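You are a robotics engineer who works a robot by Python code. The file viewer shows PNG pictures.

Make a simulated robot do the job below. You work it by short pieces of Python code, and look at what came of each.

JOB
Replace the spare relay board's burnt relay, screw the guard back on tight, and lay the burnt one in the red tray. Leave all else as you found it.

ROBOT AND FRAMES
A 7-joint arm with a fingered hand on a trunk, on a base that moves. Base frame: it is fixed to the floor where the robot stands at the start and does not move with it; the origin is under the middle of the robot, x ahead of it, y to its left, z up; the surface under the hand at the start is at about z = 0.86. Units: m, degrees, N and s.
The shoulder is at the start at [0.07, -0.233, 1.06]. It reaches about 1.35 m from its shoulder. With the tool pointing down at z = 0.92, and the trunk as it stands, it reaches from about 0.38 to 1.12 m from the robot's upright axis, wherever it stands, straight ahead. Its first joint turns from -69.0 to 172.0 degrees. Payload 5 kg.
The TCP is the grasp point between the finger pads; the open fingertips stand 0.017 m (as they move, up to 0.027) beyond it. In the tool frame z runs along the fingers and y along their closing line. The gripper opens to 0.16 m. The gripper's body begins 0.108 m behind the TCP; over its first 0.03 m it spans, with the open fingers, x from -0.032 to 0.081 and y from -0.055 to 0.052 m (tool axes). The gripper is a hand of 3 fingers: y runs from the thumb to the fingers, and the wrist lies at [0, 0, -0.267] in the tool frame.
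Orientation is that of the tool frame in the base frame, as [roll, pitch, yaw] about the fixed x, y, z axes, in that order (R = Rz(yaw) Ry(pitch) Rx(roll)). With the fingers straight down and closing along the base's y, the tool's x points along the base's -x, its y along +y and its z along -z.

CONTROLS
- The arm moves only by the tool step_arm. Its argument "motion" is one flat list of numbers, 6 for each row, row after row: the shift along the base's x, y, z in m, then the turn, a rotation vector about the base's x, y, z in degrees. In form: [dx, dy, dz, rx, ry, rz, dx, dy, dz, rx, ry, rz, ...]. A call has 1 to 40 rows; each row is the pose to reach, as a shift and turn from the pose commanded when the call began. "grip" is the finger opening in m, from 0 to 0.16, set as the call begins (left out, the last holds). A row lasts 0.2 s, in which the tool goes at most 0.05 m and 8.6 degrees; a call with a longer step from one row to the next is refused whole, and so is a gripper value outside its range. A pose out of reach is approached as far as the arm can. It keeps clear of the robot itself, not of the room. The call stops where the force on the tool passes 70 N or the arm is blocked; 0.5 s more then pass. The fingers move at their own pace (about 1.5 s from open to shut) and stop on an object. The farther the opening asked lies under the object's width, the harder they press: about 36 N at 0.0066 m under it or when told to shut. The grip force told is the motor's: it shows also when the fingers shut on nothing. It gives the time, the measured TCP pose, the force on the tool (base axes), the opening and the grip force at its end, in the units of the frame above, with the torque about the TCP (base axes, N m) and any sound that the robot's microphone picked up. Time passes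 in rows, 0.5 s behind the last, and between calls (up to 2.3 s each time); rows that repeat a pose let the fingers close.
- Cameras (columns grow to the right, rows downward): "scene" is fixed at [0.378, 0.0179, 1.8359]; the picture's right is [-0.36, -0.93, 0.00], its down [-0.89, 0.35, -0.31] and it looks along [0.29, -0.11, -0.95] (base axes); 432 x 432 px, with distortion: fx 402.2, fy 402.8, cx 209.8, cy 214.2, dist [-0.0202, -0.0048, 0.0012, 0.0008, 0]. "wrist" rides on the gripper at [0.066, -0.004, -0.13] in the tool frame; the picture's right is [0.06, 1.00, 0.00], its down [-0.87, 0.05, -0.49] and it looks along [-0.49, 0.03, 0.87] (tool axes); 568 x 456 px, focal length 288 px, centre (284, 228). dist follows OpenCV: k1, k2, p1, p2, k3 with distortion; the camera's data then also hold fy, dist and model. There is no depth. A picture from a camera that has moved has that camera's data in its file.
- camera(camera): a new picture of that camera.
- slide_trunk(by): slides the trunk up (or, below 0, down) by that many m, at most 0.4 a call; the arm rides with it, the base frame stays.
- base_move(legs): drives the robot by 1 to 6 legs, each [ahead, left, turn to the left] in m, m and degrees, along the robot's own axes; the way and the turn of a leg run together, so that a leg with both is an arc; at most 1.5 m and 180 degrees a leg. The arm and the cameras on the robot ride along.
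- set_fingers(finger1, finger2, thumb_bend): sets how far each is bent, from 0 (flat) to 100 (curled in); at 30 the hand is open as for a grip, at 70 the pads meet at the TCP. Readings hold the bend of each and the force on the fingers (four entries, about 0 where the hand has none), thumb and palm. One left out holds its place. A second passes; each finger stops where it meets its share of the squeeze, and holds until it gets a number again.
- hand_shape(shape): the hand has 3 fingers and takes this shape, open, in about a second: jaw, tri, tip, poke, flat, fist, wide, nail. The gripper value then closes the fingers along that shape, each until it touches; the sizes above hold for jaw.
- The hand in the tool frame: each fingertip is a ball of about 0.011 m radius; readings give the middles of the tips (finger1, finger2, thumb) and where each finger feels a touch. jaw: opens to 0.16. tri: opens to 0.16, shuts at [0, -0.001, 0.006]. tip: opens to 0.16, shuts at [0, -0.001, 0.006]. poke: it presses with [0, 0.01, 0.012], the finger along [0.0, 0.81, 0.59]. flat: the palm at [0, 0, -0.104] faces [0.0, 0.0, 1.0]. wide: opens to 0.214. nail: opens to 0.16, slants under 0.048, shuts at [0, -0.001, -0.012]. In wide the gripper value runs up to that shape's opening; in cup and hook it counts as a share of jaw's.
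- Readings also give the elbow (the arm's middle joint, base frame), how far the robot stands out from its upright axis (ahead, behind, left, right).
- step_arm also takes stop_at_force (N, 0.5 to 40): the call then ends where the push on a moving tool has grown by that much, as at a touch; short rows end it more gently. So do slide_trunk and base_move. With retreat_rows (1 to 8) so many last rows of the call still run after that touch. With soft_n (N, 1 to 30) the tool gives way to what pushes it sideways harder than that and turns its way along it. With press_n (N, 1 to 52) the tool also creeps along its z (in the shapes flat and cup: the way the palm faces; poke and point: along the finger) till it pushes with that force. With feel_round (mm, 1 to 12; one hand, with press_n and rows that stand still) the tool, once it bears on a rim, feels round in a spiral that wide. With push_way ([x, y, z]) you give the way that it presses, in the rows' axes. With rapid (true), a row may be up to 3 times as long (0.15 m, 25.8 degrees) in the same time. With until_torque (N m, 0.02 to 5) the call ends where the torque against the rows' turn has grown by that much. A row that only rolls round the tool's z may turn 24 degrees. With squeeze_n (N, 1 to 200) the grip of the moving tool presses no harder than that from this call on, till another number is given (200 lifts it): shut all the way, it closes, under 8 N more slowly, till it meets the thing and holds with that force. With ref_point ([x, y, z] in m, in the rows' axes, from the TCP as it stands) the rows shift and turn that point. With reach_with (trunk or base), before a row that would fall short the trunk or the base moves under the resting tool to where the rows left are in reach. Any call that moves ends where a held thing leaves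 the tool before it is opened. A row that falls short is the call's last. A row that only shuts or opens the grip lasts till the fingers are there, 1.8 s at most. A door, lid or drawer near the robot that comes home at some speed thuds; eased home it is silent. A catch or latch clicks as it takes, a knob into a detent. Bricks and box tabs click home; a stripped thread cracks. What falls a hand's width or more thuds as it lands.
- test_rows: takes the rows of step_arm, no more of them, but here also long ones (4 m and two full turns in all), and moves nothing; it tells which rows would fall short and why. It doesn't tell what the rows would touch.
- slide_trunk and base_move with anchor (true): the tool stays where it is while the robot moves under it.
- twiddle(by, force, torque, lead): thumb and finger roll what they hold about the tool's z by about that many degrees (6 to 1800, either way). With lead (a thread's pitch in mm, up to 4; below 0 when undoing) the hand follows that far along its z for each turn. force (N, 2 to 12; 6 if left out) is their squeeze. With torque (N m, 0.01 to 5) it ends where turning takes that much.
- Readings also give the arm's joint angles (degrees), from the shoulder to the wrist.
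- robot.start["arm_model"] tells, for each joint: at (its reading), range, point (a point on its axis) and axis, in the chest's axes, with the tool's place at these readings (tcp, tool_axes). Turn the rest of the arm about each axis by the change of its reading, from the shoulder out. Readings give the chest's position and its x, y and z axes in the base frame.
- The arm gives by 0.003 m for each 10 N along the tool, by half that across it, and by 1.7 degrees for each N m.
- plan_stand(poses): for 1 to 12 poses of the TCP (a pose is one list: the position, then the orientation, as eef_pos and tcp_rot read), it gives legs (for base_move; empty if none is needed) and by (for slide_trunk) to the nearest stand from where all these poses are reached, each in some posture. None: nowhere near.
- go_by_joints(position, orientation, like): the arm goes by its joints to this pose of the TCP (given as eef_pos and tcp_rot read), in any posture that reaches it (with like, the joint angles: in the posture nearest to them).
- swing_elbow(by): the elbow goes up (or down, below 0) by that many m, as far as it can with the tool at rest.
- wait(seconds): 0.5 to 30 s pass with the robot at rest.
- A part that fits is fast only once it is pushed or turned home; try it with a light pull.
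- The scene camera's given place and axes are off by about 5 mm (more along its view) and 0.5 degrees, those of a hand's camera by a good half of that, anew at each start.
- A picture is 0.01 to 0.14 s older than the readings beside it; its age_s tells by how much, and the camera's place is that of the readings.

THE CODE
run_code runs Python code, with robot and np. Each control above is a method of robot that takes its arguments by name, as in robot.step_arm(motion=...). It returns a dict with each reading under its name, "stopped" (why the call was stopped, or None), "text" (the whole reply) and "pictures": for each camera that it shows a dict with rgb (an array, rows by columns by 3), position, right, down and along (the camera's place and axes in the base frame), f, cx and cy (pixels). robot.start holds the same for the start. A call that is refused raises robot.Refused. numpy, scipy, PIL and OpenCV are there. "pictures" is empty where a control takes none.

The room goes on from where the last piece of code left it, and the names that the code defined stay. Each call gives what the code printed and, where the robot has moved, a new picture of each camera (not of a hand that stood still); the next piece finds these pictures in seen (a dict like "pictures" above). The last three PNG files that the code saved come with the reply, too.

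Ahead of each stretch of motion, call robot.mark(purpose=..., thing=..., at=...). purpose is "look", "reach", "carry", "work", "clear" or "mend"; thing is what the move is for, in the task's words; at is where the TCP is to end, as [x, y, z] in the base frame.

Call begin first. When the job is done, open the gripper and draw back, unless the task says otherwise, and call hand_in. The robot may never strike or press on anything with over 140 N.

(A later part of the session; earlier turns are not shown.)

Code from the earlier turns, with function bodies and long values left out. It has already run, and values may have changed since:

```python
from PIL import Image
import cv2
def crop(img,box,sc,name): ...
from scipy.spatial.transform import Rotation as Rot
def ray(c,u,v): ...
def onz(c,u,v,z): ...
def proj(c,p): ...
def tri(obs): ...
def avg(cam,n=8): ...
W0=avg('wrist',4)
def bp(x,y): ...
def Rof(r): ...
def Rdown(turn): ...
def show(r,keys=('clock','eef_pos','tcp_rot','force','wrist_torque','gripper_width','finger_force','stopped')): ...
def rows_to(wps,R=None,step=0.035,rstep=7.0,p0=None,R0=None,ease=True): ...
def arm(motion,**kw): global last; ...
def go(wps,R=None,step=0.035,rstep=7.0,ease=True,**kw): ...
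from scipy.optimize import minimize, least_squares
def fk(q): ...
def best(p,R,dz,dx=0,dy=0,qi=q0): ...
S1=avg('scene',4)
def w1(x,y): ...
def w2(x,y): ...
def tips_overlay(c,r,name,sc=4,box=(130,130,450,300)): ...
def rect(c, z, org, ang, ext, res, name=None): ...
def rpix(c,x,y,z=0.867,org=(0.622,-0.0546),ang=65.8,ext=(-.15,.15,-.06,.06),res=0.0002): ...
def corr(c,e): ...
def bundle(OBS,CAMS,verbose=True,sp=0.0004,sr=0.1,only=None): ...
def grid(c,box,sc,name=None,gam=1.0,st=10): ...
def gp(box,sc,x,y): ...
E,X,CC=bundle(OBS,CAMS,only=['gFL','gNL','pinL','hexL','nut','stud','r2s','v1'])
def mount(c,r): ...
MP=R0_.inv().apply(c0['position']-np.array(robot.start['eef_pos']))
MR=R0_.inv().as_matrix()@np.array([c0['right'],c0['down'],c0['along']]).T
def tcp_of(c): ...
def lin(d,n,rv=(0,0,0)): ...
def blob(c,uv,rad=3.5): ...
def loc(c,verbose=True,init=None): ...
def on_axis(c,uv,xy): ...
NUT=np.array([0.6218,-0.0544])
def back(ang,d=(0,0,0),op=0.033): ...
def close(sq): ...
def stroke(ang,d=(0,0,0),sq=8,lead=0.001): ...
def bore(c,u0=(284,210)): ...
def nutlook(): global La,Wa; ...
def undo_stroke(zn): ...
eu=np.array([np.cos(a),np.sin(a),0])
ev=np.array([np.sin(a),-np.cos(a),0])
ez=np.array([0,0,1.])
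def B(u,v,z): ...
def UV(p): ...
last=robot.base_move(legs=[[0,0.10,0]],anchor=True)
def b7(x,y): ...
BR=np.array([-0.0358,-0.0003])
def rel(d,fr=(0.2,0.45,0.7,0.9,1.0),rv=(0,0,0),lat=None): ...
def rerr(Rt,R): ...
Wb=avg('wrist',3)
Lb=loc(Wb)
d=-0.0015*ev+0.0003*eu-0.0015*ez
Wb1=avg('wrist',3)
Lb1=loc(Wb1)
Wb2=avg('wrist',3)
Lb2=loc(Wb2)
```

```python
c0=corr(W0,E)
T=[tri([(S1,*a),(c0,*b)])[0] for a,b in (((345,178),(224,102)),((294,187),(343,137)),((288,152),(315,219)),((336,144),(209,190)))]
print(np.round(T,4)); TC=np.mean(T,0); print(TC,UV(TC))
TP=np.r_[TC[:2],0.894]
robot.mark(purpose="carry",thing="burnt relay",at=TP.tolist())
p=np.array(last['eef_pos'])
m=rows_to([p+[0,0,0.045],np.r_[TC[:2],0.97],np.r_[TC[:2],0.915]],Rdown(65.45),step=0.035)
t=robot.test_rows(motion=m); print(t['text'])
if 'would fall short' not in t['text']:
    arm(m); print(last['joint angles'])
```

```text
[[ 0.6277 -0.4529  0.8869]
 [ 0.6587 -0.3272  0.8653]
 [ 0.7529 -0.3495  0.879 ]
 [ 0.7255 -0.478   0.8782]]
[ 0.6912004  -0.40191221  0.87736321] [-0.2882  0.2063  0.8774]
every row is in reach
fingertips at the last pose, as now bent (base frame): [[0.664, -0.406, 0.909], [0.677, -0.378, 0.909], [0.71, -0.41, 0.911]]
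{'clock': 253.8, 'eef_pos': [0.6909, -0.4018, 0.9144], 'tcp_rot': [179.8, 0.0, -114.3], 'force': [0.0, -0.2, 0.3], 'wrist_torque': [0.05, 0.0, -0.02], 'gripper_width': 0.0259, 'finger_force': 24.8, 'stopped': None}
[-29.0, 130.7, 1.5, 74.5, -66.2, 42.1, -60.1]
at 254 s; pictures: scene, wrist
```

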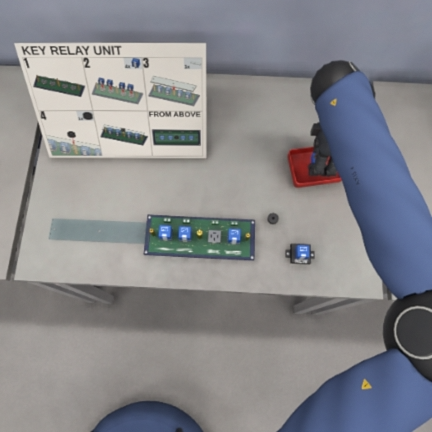

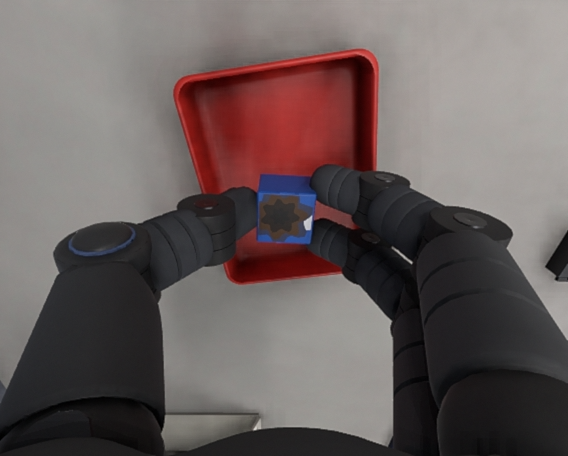

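```python
St=avg('scene',6); grid(St,(190,220,240,255),20,'a.png')
arm(lin([0,0,-0.03],10),stop_at_force=2.5); print(last['finger forces'],last.get('touch'))
```

```text
{'clock': 255.9, 'eef_pos': [0.6912, -0.4017, 0.8948], 'tcp_rot': [179.8, 0.0, -114.3], 'force': [-0.3, -1.1, 0.1], 'wrist_torque': [0.0, -0.02, -0.01], 'gripper_width': 0.0262, 'finger_force': 25.0, 'stopped': "stopped in row 8: the force on the tool changed by as much as was asked; the commanded pose now lies on the row's line, as far along as the tool got"}
[10.3, 11.0, 0.0, 0.1, 21.6, 0.0] [[0.0142, 0.0144, 0.0058], [-0.0144, 0.0145, 0.0061], [0.0002, -0.0138, 0.0041]]
at 256 s; pictures: scene, wrist, a.png
```

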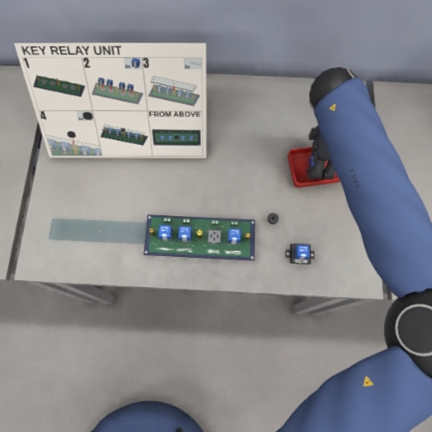

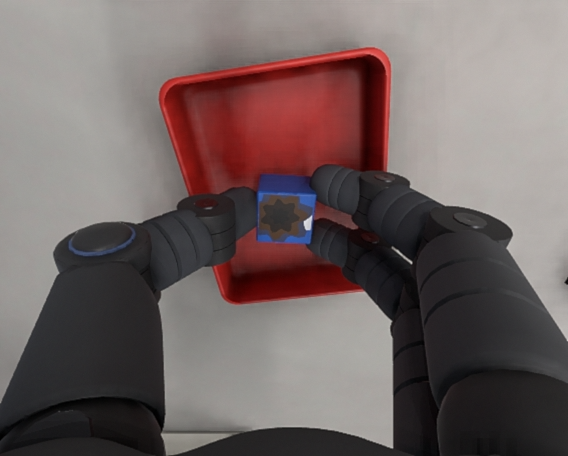

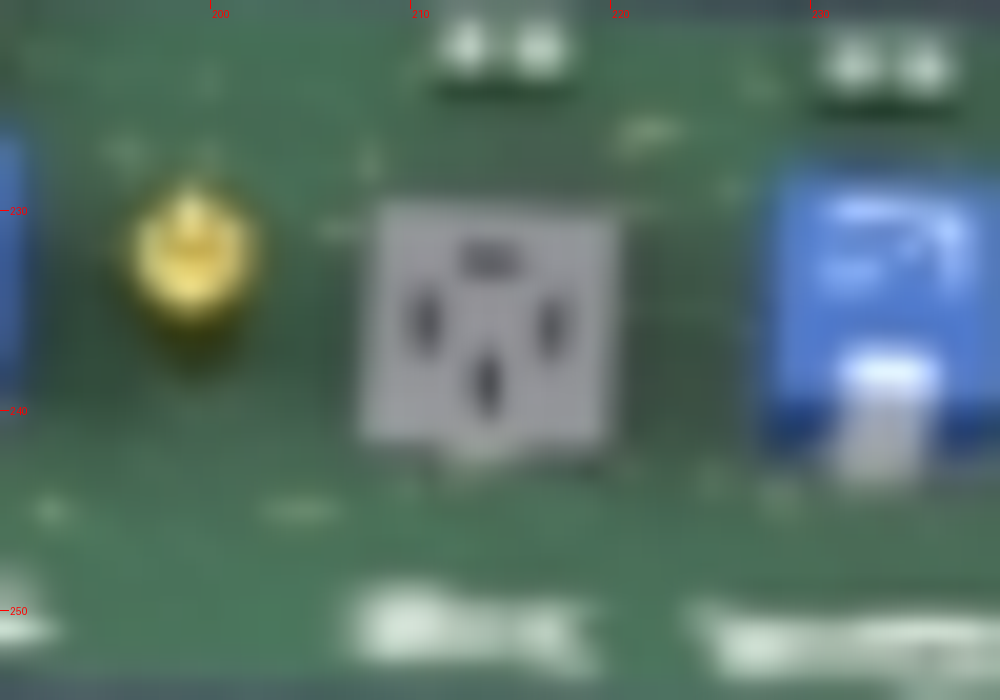

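```python
robot.mark(purpose="clear",thing="burnt relay",at=np.r_[TC[:2],0.94].tolist())
arm([0,0,0,0,0,0]*3+lin([0,0,0.035],3),grip=0.044)
NR=np.array([-0.2486,-0.0313])
robot.mark(purpose="reach",thing="new relay",at=B(NR[0],NR[1]-0.001,0.8945).tolist())
p=np.array(last['eef_pos'])
m=rows_to([p+[-0.01,0.005,0.025],B(NR[0],NR[1]+0.005,0.955),B(NR[0]+0.0005,NR[1]-0.001,0.925)],Rdown(65.6),step=0.035)
t=robot.test_rows(motion=m); print(t['text'])
if 'would fall short' not in t['text']:
    arm(m); print(UV(last['eef_pos']),last['joint angles'])
    Wr=avg('wrist',3); Lr=loc(Wr); print(UV(Lr['tcp'])); rect(Lr,0.9005,NUT,65.7,(-.32,-.17,-.08,.02),0.0001,'a.png');
```

```text
{'clock': 258.4, 'eef_pos': [0.6898, -0.401, 0.932], 'tcp_rot': [179.9, 0.0, -114.4], 'force': [0.4, -0.7, 0.5], 'wrist_torque': [-0.01, -0.03, 0.0], 'gripper_width': 0.0436, 'finger_force': 0.1, 'stopped': None}
every row is in reach
fingertips at the last pose, as now bent (base frame): [[0.456, -0.268, 0.918], [0.468, -0.24, 0.918], [0.522, -0.281, 0.919]]
{'clock': 260.9, 'eef_pos': [0.4895, -0.2666, 0.9211], 'tcp_rot': [179.9, 0.0, -114.4], 'force': [1.0, 0.8, 0.8], 'wrist_torque': [0.01, -0.03, 0.01], 'gripper_width': 0.0436, 'finger_force': 0.0, 'stopped': None}
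[-0.2478 -0.0333  0.9211] [7.4, 128.2, -16.8, 113.5, -66.8, 31.2, -43.6]
n 9 rms 0.38549999999999995 shift [-0.3  1.4  0.4] [-0.   -0.02  0.09] tcp [ 0.4891 -0.2653  0.9213] [ 179.86    0.19 -114.38]
[-0.2468 -0.0341  0.9213]
at 261 s; pictures: scene, wrist, a.png
```

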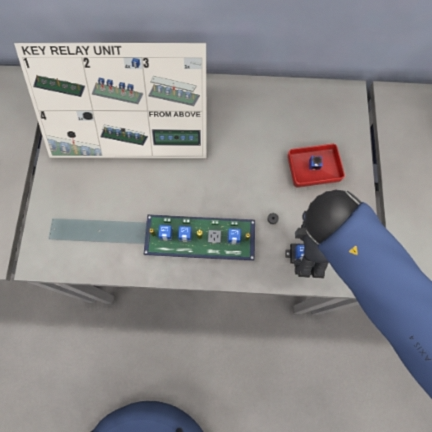

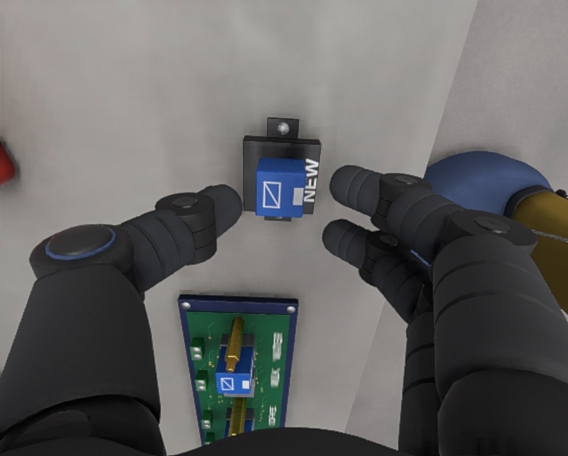

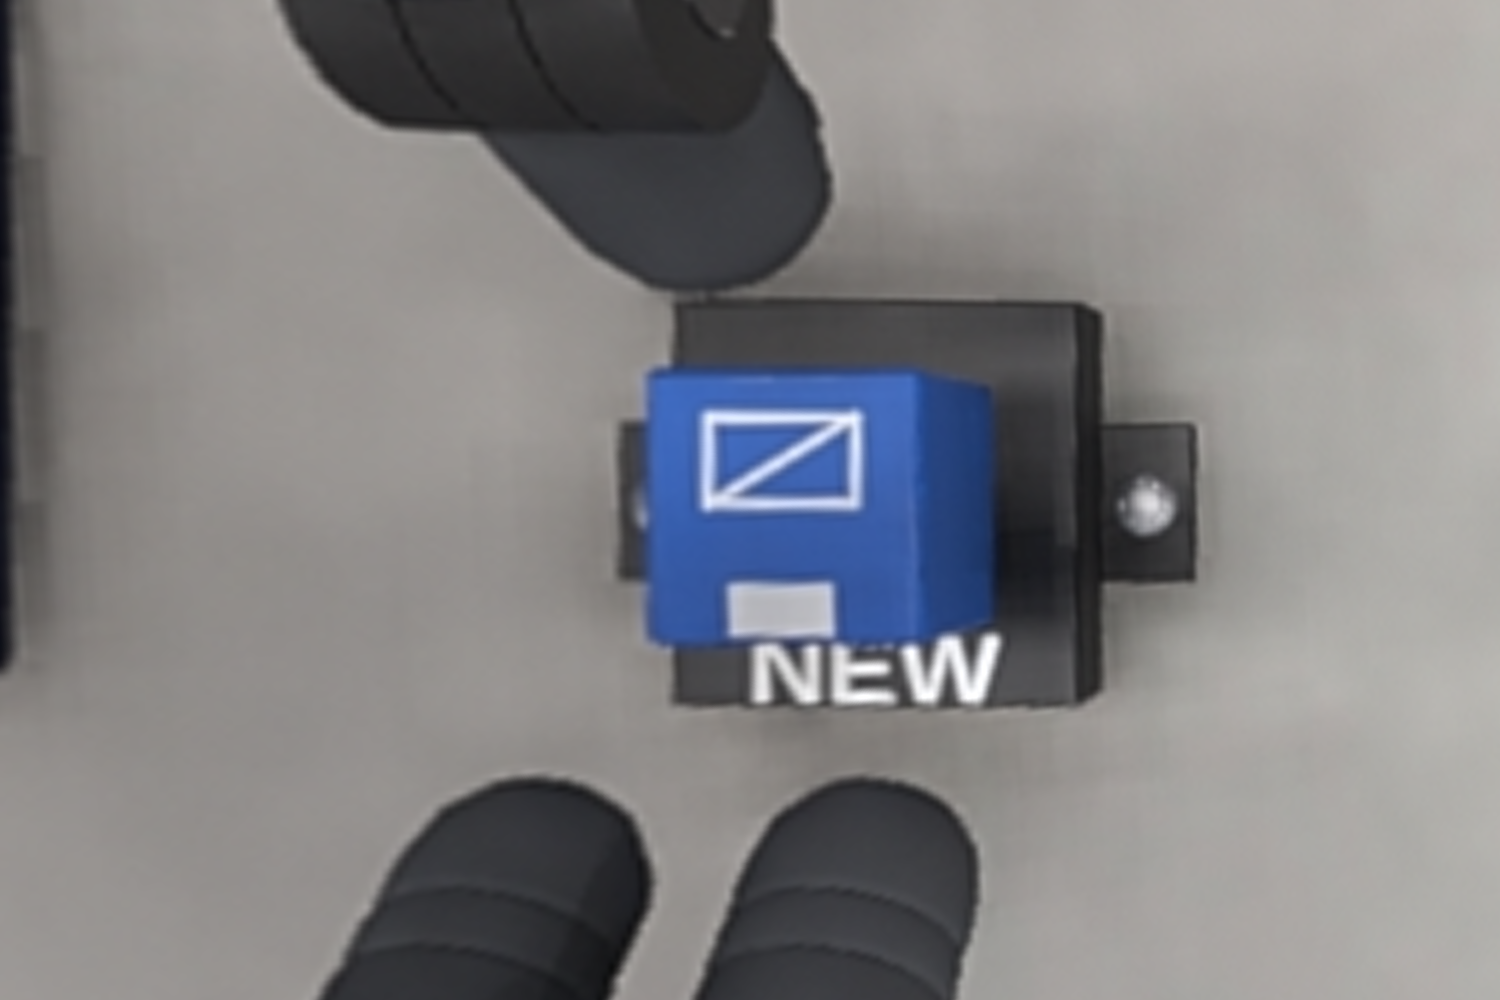

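```python
NR=np.array([-0.2482,-0.0307])
d=B(NR[0]+0.0005,NR[1]-0.0007,0.8945)-Lr['tcp']; print(d)
arm(rel(d),grip=0.04,stop_at_force=5)
Wr=avg('wrist',3); Lr=loc(Wr); print(UV(Lr['tcp']),UV(last['eef_pos']))
def incam(c,z):
    # picture of the plane z (tool frame), the same for every pose of the hand
    cc=dict(c); M=MR@Rot.from_rotvec(E[3:6]).as_matrix(); cc['position']=MP+MR@E[:3]; cc['right'],cc['down'],cc['along']=M.T; return cc
def trect(c,z,ext=0.04,res=0.0001):
    cc=incam(c,z); xs=np.arange(-ext,ext,res); Xg,Yg=np.meshgrid(xs,xs); Pw=np.stack([Xg,Yg,np.full_like(Xg,z)],-1)
    q=Pw-cc['position']; x=q@cc['right']/(q@cc['along']); y=q@cc['down']/(q@cc['along'])
    return cv2.remap(c['rgb'],(c['cx']+c['f']*x).astype(np.float32),(c['cy']+c['f']*y).astype(np.float32),cv2.INTER_CUBIC)
Image.fromarray(np.hstack([trect(Wb1,-0.006),trect(Wr,-0.006)])).save('a.png')
```

```text
[ 0.00211982 -0.00192176 -0.02682633]
{'clock': 262.7, 'eef_pos': [0.4935, -0.2694, 0.8964], 'tcp_rot': [179.9, 0.0, -114.3], 'force': [-0.2, -0.2, 0.7], 'wrist_torque': [0.03, 0.01, -0.01], 'gripper_width': 0.0399, 'finger_force': 0.0, 'stopped': None}
n 8 rms 0.45449999999999996 shift [-0.2  1.3  1.2] [ 0.03  0.06 -0.  ] tcp [ 0.492  -0.2688  0.8977] [ 179.62    0.18 -114.43]
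[-0.2488 -0.0301  0.8977] [-0.2487 -0.0285  0.8964]
at 263 s; pictures: scene, wrist, a.png
```

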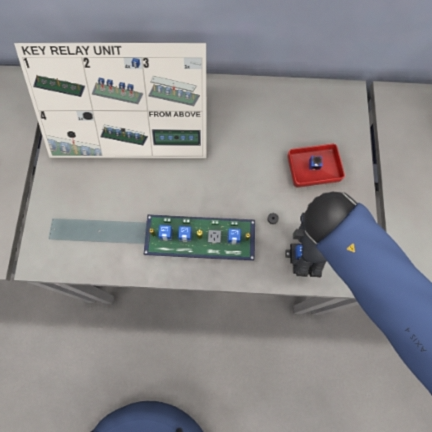

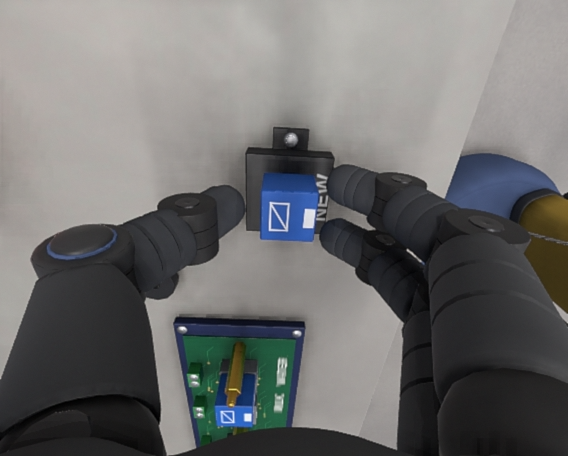

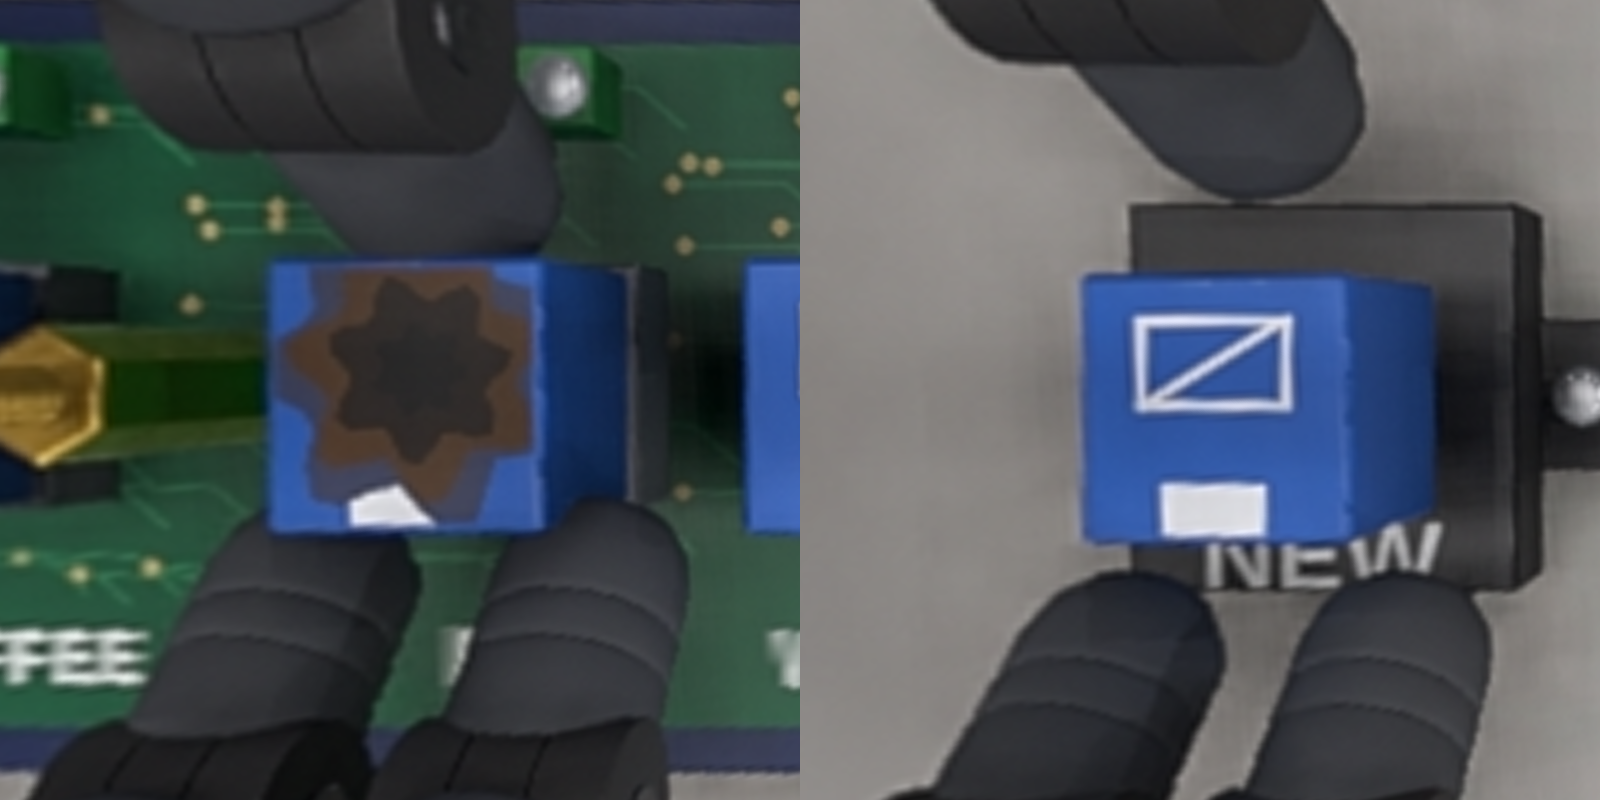

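```python
d=-0.0012*ev+0.0007*eu-0.0028*ez
arm(([float(x) for x in d]+[0,0,0])*5,grip=0.0,squeeze_n=25); print(last['finger forces'],last['fingertips'],last.get('touch'),last.get('mean force'))
Wr1=avg('wrist',3); print(UV(last['eef_pos']))
Image.fromarray(np.hstack([trect(Wb1,-0.006),trect(Wr1,-0.006)])).save('a.png')
```

```text
{'clock': 264.0, 'eef_pos': [0.492, -0.2682, 0.8948], 'tcp_rot': [179.9, 0.0, -114.3], 'force': [0.1, 0.9, 0.6], 'wrist_torque': [-0.01, -0.03, 0.0], 'gripper_width': 0.0232, 'finger_force': 24.9, 'stopped': None}
[11.8, 11.7, 0.0, 0.0, 23.7, 0.0] [[0.0148, 0.0206, 0.0052], [-0.014, 0.0212, 0.0055], [-0.0003, -0.0226, 0.0036]] [[0.0147, 0.013, 0.0065], [-0.0127, 0.0144, 0.0056], [-0.0002, -0.0146, 0.0052]] [0.05, -0.38, 0.24]
[-0.2483 -0.0303  0.8948]
at 264 s; pictures: scene, wrist, a.png
```

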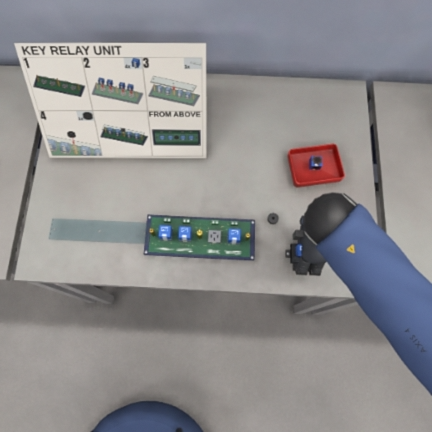

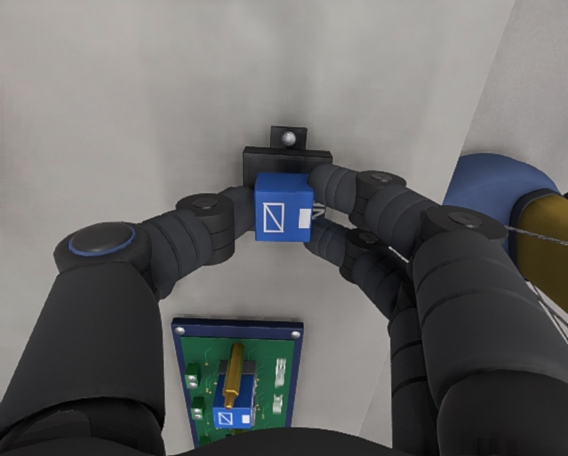

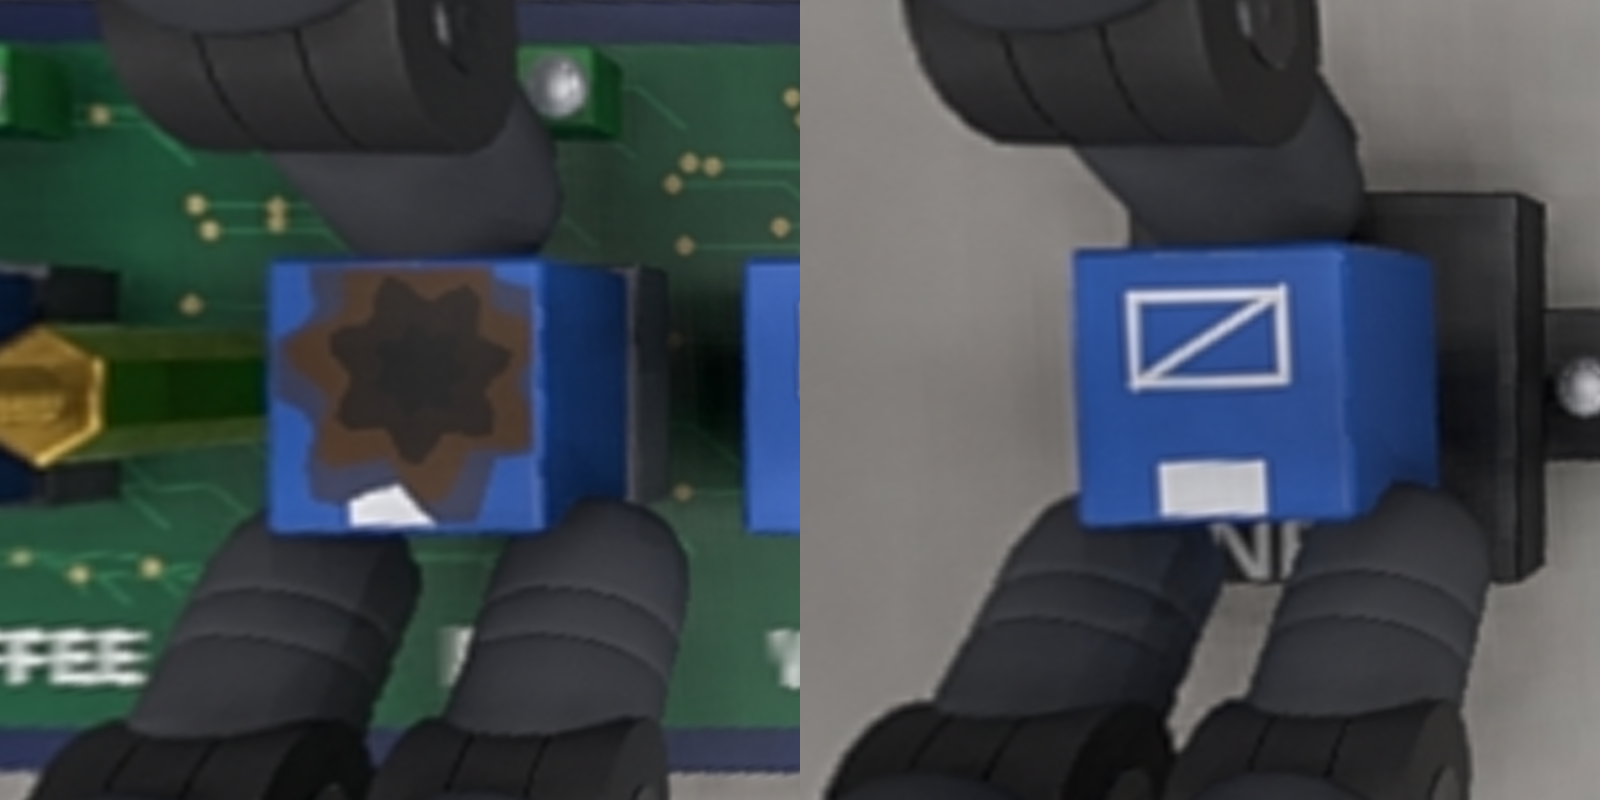

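```python
robot.mark(purpose="carry",thing="new relay",at=B(BR[0],BR[1],0.9035).tolist())
m=[]
for z in (0.002,0.005,0.009,0.014,0.021): m+=[0,0,z,0,0,0]
arm(m,stop_at_force=25); print([l for l in last['text'].split('\n') if 'heard' in l],last['finger forces'])
Wr2=avg('wrist',4)
Image.fromarray(np.hstack([trect(Wb1,-0.006),trect(Wr2,-0.006)])).save('a.png')
grid(Wr2,(245,160,325,250),12,'b.png',gam=.7); grid(Wb1,(245,160,325,250),12,'c.png',gam=.7)
```

```text
{'clock': 265.5, 'eef_pos': [0.493, -0.2662, 0.9161], 'tcp_rot': [179.9, 0.0, -114.3], 'force': [-0.1, 0.7, -0.8], 'wrist_torque': [0.0, -0.02, 0.01], 'gripper_width': 0.0232, 'finger_force': 25.2, 'stopped': None}
[] [11.9, 11.7, 0.0, 0.0, 23.9, 0.0]
at 266 s; pictures: scene, wrist, a.png, b.png, c.png
```

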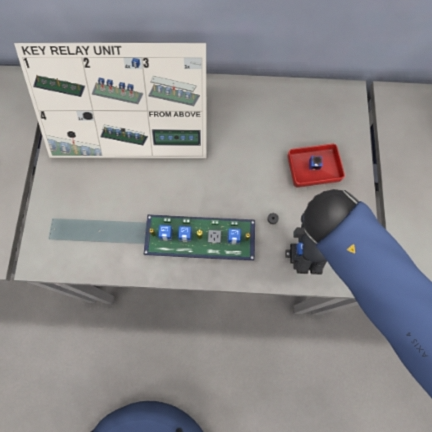

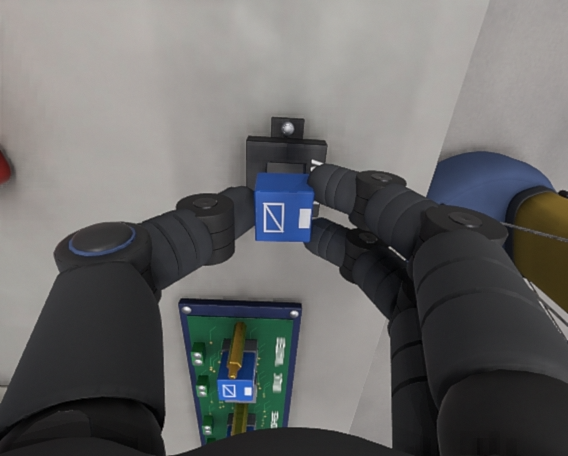

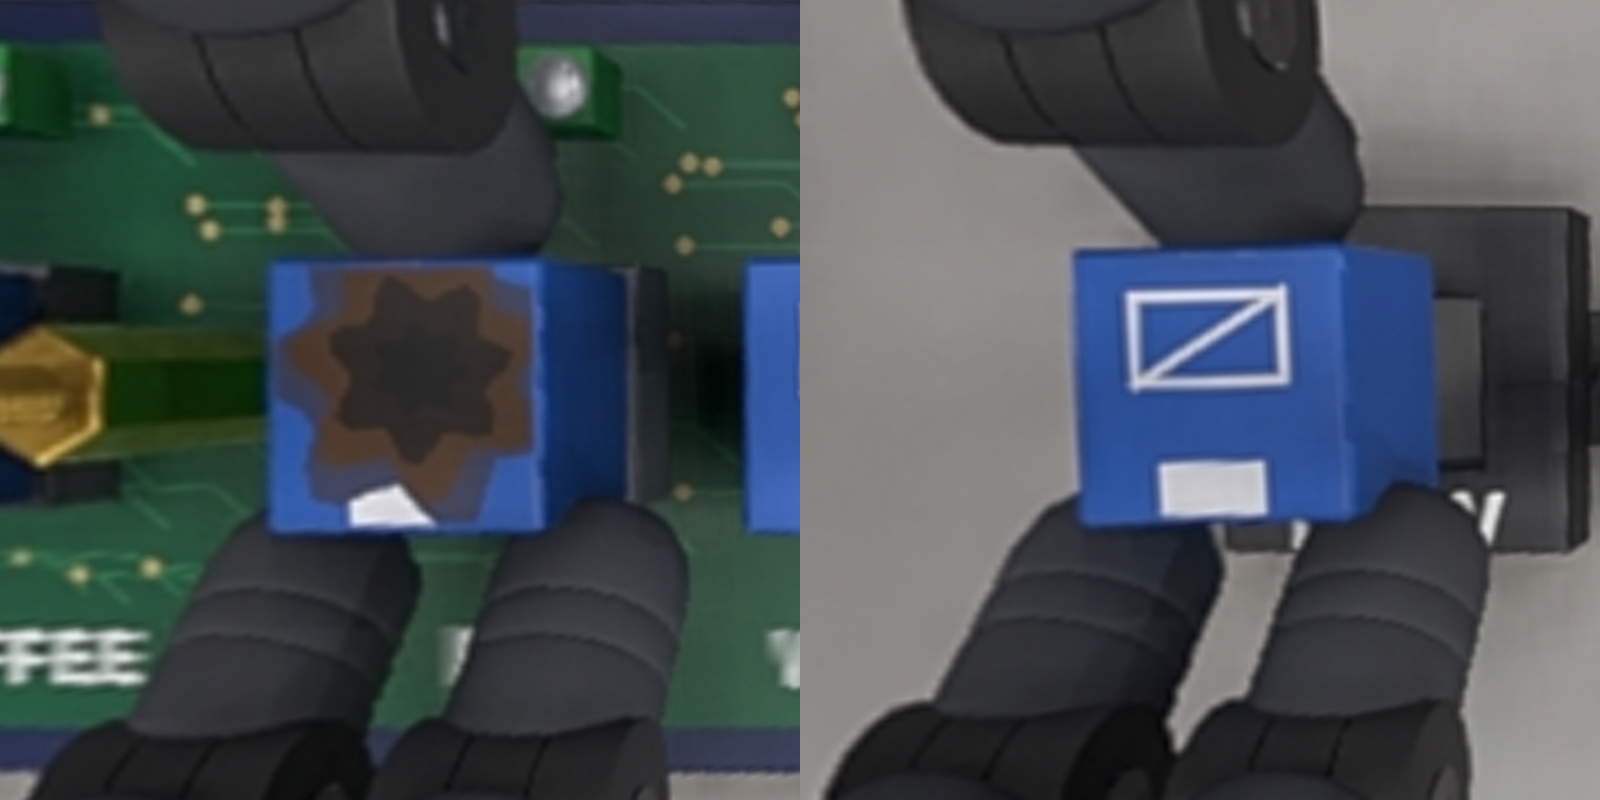

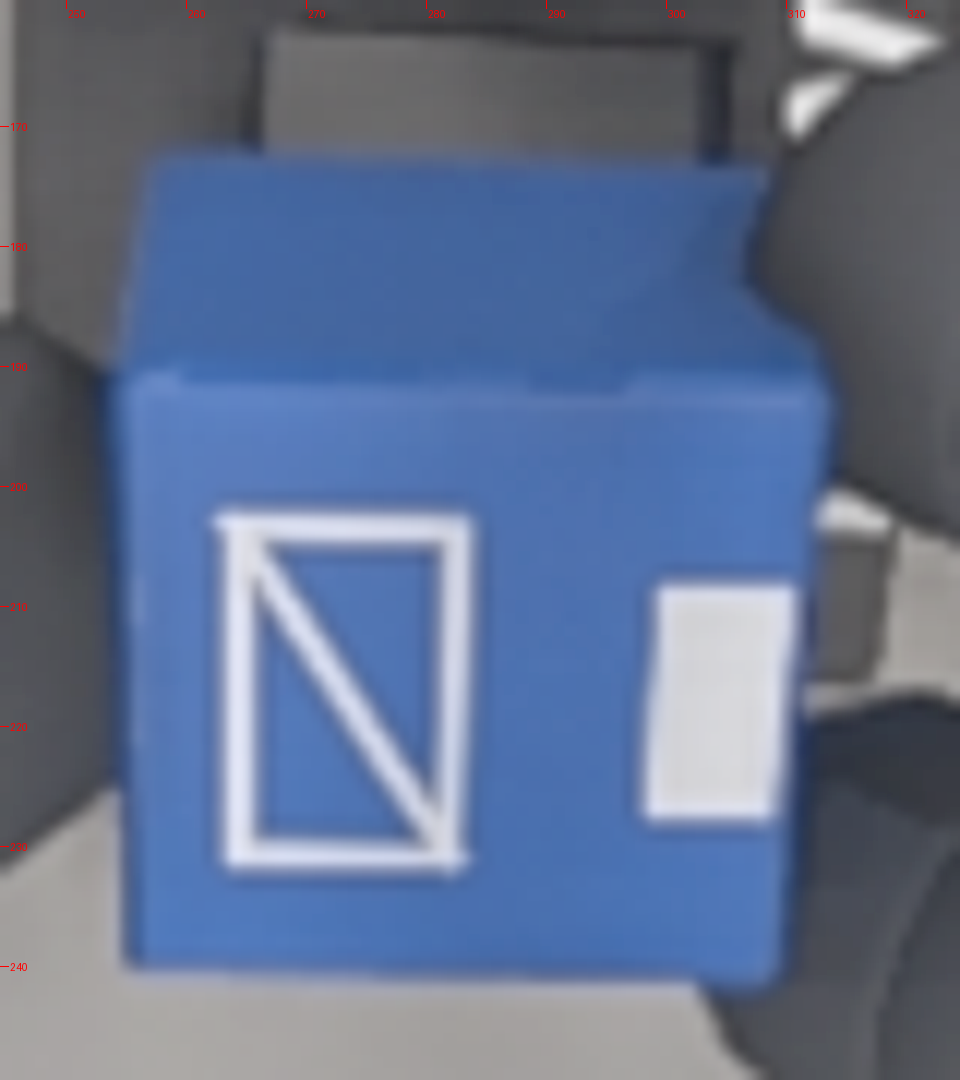

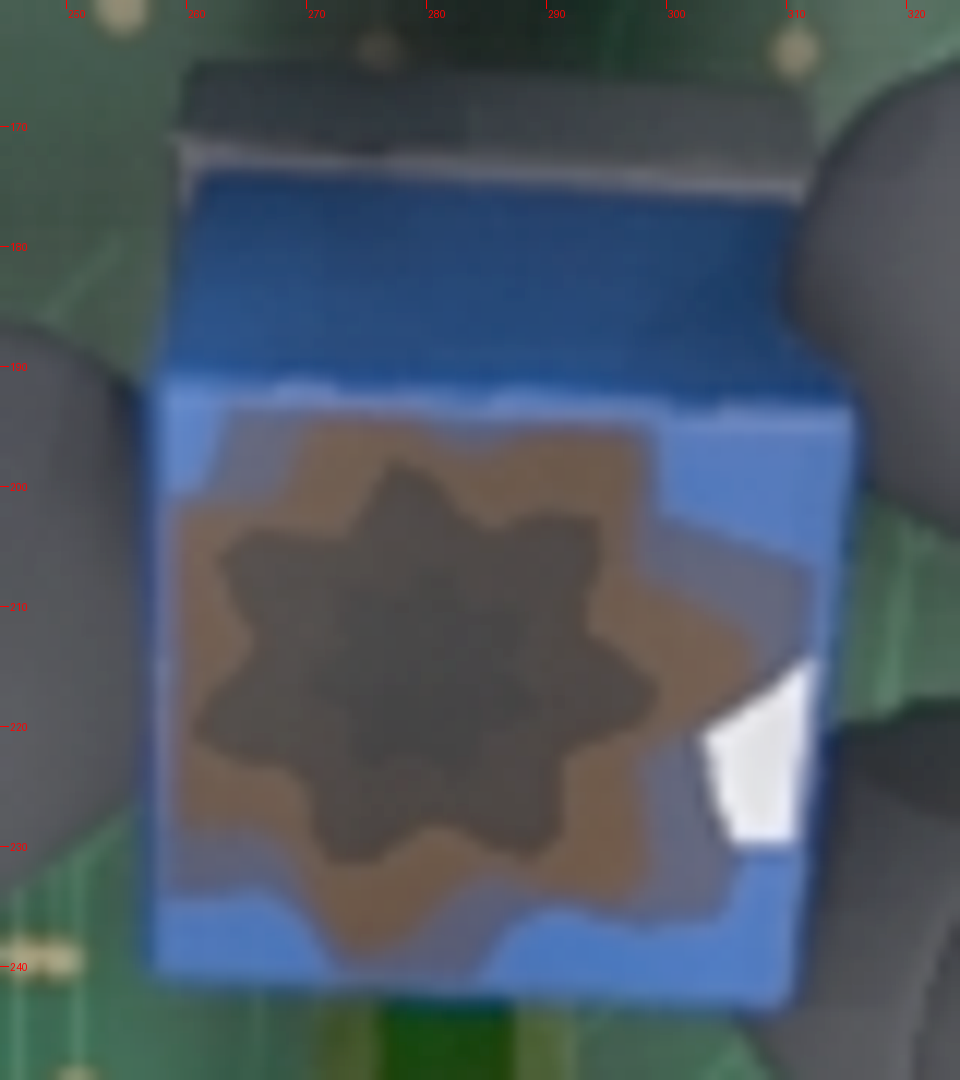

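```python
def tpix(c,x,y,z=-0.006): return proj(incam(c,z),[-0.04+x*0.0001,-0.04+y*0.0001,z])
def fitbox(c,pts,s=0.0136,H=0.026,fixH=True):
    cc=incam(c,0); M={'tFR':(s,-s,0),'tFL':(-s,-s,0),'tNL':(-s,s,0),'tNR':(s,s,0),'bFR':(s,-s,1),'bNR':(s,s,1)}
    def f(x):
        h=H if fixH else x[6]
        r=[proj(cc,x[:3]+Rot.from_rotvec(x[3:6]).apply(np.array(M[k])*[1,1,h]))-uv for k,uv in pts]
        return np.r_[np.ravel(r)/0.3,x[3:5]/np.radians(3 if fixH else 0.2)]
    r=least_squares(f,np.r_[0,0,-0.006,0,0,0,H][:6 if fixH else 7],x_scale=0.001); 
    print((r.x[:3]*1000).round(2),np.degrees(r.x[3:6]).round(2),r.x[6:],(r.fun*.3).round(1)); return r.x
g=lambda x,y: gp((245,160),12,x,y)
pb=[('tFR',g(150,379)),('tNR',g(858,408)),('tFL',g(150,981)),('tNL',g(793,1009)),('bFR',g(197,170))]+[(k,tpix(Wb1,*p)) for k,p in (('tFL',(269,261)),('tFR',(542,260)),('tNL',(270,534)),('tNR',(545,533)),('bFR',(626,268)))]
pn=[('tFR',g(115,376)),('tNR',g(832,392)),('tFL',g(126,968)),('tNL',g(778,990)),('bFR',g(153,155)),('bNR',g(770,172))]+[(k,tpix(Wr2,*p)) for k,p in (('tFL',(274,251)),('tFR',(543,244)),('tNL',(281,527)),('tNR',(552,520)),('bFR',(634,258)))]
xb=fitbox(Wb1,pb,fixH=False); H=xb[6]; xb=fitbox(Wb1,pb,H=H); xn=fitbox(Wr2,pn,H=H)
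def T4(p,R): T=np.eye(4); T[:3,:3]=R.as_matrix(); T[:3,3]=p; return T
Tseat=T4(Lb1['tcp'],Lb1['R'])@T4(xb[:3],Rot.from_rotvec(xb[3:6]))
Thand=Tseat@np.linalg.inv(T4(xn[:3],Rot.from_rotvec(xn[3:6])))
print(UV(Tseat[:3,3]),Rot.from_matrix(Tseat[:3,:3]).as_euler('xyz',degrees=True))
print(UV(Thand[:3,3]),Rot.from_matrix(Thand[:3,:3]).as_euler('xyz',degrees=True))
```

```text
[ 1.09 -0.44 -6.95] [ 0.19  0.04 -0.49] [0.02429014] [ 0.1 -0.2  0.2 -0.  -0.1 -0.   0.1 -0.2 -0.3 -0.1 -0.2  0.2 -0.5  0.1
  0.  -0.1 -0.3  0.1  1.   0.2  0.3  0.1]
[ 1.04 -0.4  -6.87] [ 0.64  0.08 -0.34] [] [ 0.2 -0.2  0.3 -0.  -0.1  0.   0.  -0.3 -0.5 -0.1 -0.2  0.3 -0.3  0.1
 -0.  -0.2 -0.2  0.1  0.7  0.2  0.1  0. ]
[ 1.76 -1.51 -7.29] [ 1.06  1.42 -1.28] [] [ 0.1 -0.4 -0.  -0.2  0.1  0.4 -0.3 -0.4  0.2 -0.4  0.2 -0.4  0.   0.5
  0.1  0.  -0.4  0.1 -0.1  0.2  0.   0.5  0.1  0.1]
[-3.640e-02 -3.000e-04  9.105e-01] [-179.2798892    -0.29164489 -114.11002788]
[-0.0344 -0.0019  0.9033] [ 179.65162148    1.13701211 -115.38702434]
at 266 s; pictures: none, as the robot has not moved
```

```python
PS=Thand[:3,3].copy(); RS=Rot.from_euler('z',-0.15,degrees=True)*Rot.from_matrix(Thand[:3,:3])
p=np.array(last['eef_pos'])
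off=np.array([0.0012,0.0003,0.002])
m=rows_to([p+[0,0,0.052],np.r_[PS[:2],0.967]+off,np.r_[PS[:2],0.924]+off],RS,step=0.03)
t=robot.test_rows(motion=m); print(t['text'])
def relstate():
    global Wi,Li
    Wi=avg('wrist',3); Li=loc(Wi); e=PS-Li['tcp']; print('to go uvz mm',(np.array([e@eu,e@ev,e[2]])*1000).round(1),'rot',rerr(RS,Li['R']).round(2)); return e,rerr(RS,Li['R'])
if 'would fall short' not in t['text']:
    arm(m); print(last['joint angles']); e,r_=relstate()
    Image.fromarray(np.hstack([trect(Wb2,-0.006),trect(Wi,-0.006)])).save('a.png')
```

```text
every row is in reach
fingertips at the last pose, as now bent (base frame): [[0.581, -0.091, 0.919], [0.594, -0.064, 0.92], [0.627, -0.097, 0.921]]
{'clock': 268.6, 'eef_pos': [0.6044, -0.0876, 0.925], 'tcp_rot': [179.6, 1.1, -116.0], 'force': [0.4, -0.2, -0.2], 'wrist_torque': [0.01, 0.02, -0.02], 'gripper_width': 0.0233, 'finger_force': 24.7, 'stopped': None}
[-13.3, 132.8, 8.9, 116.4, -60.6, 33.2, -19.7]
n 19 rms 0.219 shift [-0.   0.2 -0.4] [-0.09 -0.03  0.01] tcp [ 0.6038 -0.0877  0.9253] [ 179.47    1.37 -116.03]
to go uvz mm [  3.3   0.8 -22. ] rot [-0.29 -0.06  0.49]
at 269 s; pictures: scene, wrist, a.png
```

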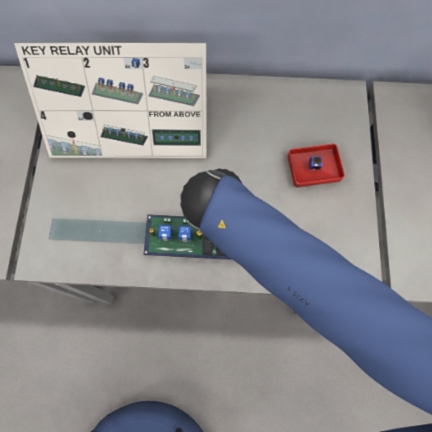

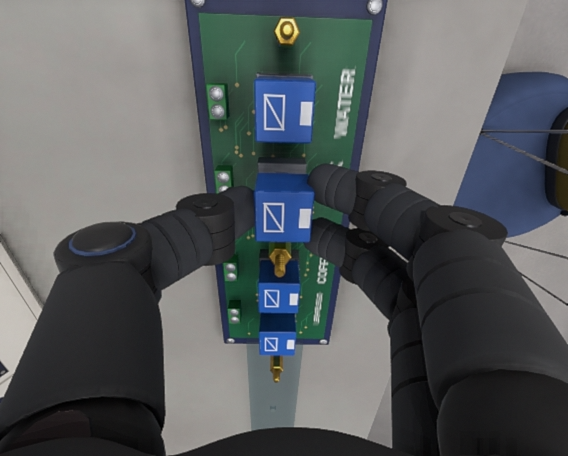

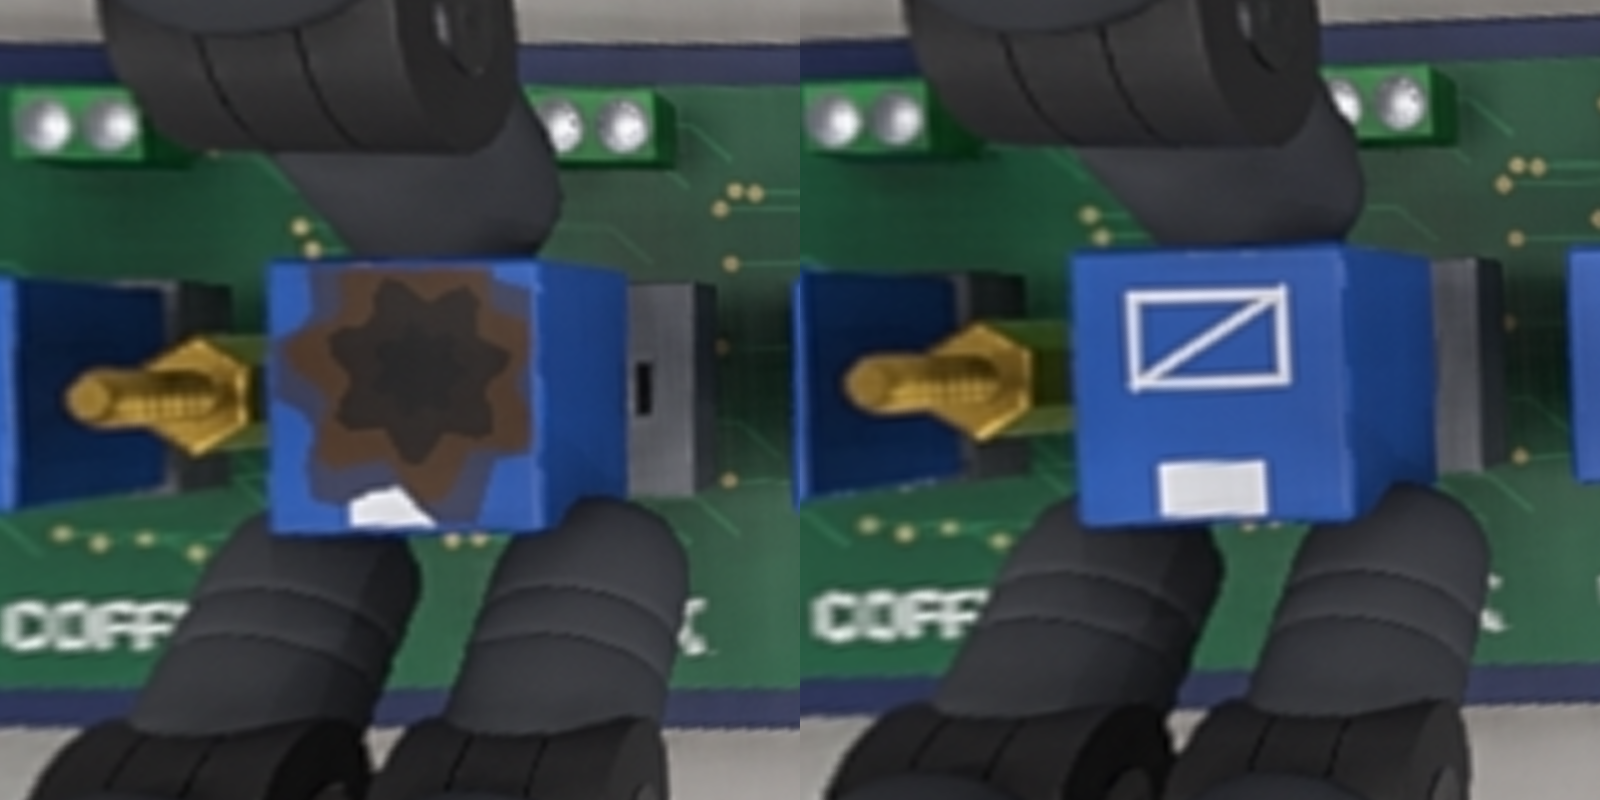

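```python
d=np.r_[e[:2]*0.9,-0.007]
arm(rel(d,fr=(0.3,0.65,1.0),rv=r_*0.7),stop_at_force=3); e,r_=relstate()
Image.fromarray(np.hstack([trect(Wb2,-0.006),trect(Wi,-0.006)])).save('a.png')
```

```text
{'clock': 269.6, 'eef_pos': [0.607, -0.0844, 0.9183], 'tcp_rot': [-179.8, 1.4, -115.5], 'force': [-0.3, 0.7, -0.7], 'wrist_torque': [0.01, -0.02, -0.01], 'gripper_width': 0.0233, 'finger_force': 24.7, 'stopped': None}
n 20 rms 0.2025 shift [-1.1 -0.   1.1] [0.07 0.01 0.  ] tcp [ 0.6055 -0.0839  0.9189] [-180.      1.44 -115.53]
to go uvz mm [ -0.8   0.8 -15.7] rot [-0.12  0.45 -0.  ]
at 270 s; pictures: scene, wrist, a.png
```

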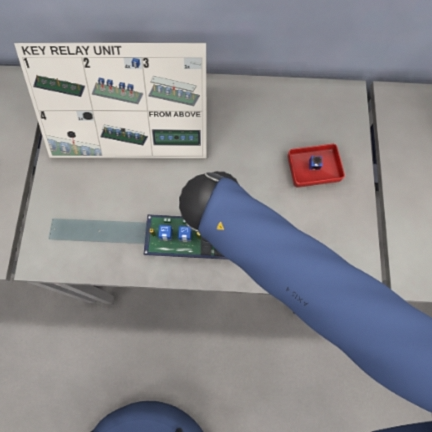

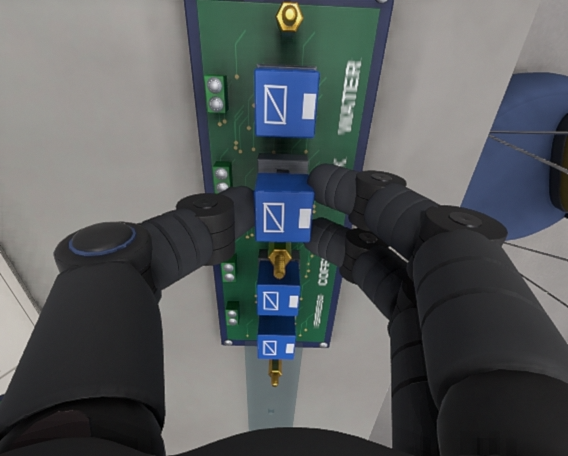

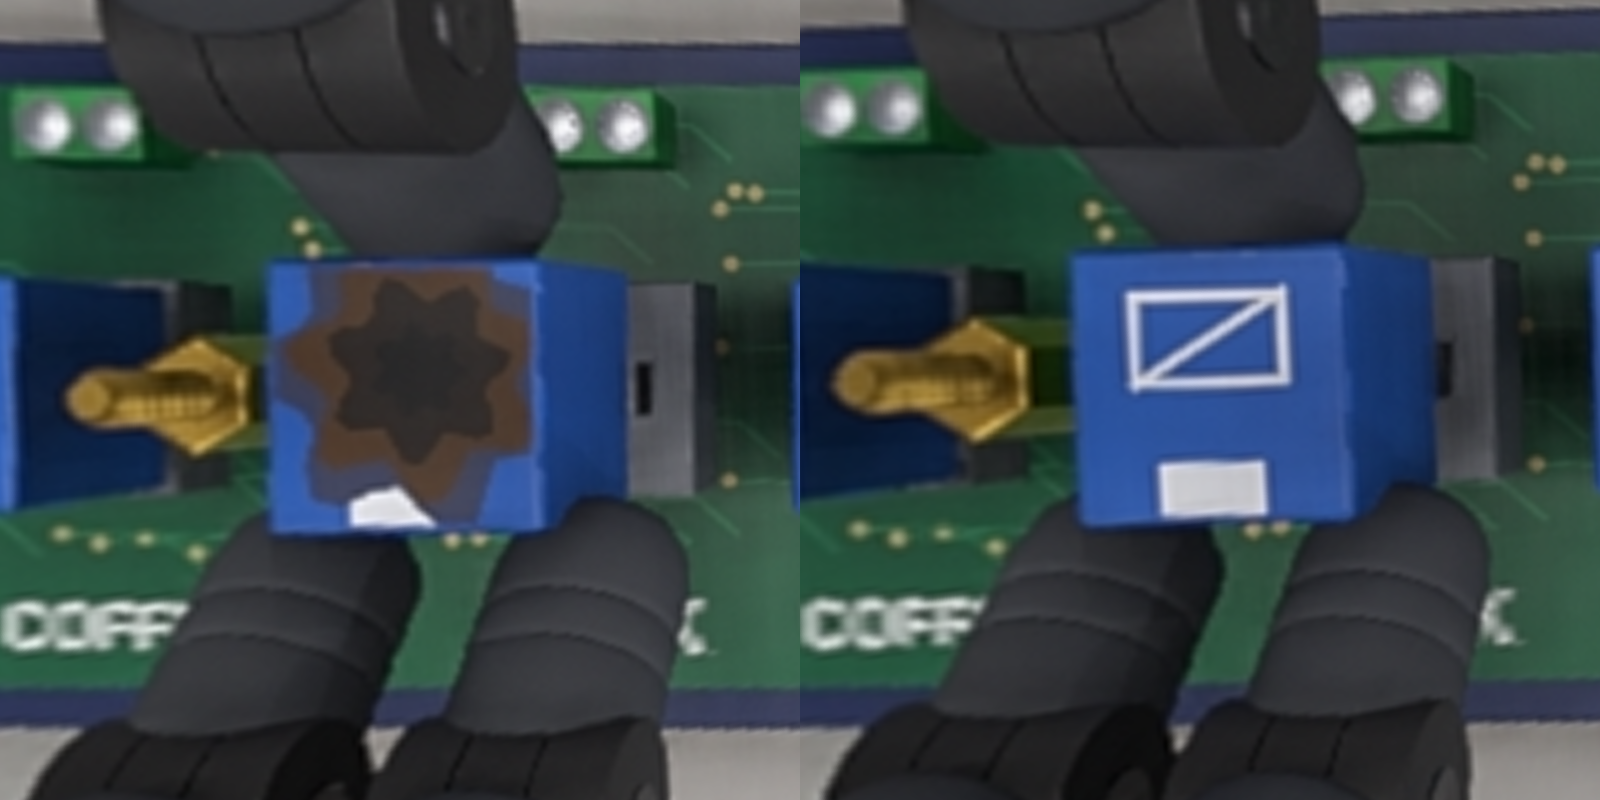

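```python
robot.mark(purpose="work",thing="new relay",at=PS.tolist())
d=np.r_[e[:2]*0.8,-0.012]
m=[]
for f in (0.08,0.2,0.35,0.5,0.65,0.8,1.0): m+=[float(d[0]),float(d[1]),float(d[2]*f)]+[float(x) for x in r_*0.5]
arm(m,stop_at_force=4); print([l for l in last['text'].split('\n') if 'heard' in l]); e,r_=relstate()
Image.fromarray(np.hstack([trect(Wb1,-0.006),trect(Wi,-0.006)])).save('a.png')
```

```text
{'clock': 271.4, 'eef_pos': [0.6085, -0.0852, 0.9128], 'tcp_rot': [179.7, 0.8, -115.5], 'force': [1.5, -0.7, -0.2], 'wrist_torque': [0.0, 0.03, 0.01], 'gripper_width': 0.0233, 'finger_force': 24.9, 'stopped': "stopped in row 6: the force on the tool changed by as much as was asked; the commanded pose now lies on the row's line, as far along as the tool got"}
[]
n 21 rms 0.0705 shift [ 0.2  0.  -0.3] [-0.02 -0.02  0.08] tcp [ 0.6072 -0.0851  0.9132] [ 179.48    0.93 -115.53]
to go uvz mm [-0.4 -1.2 -9.9] rot [ 0.11 -0.25 -0.01]
at 271 s; pictures: scene, wrist, a.png
```

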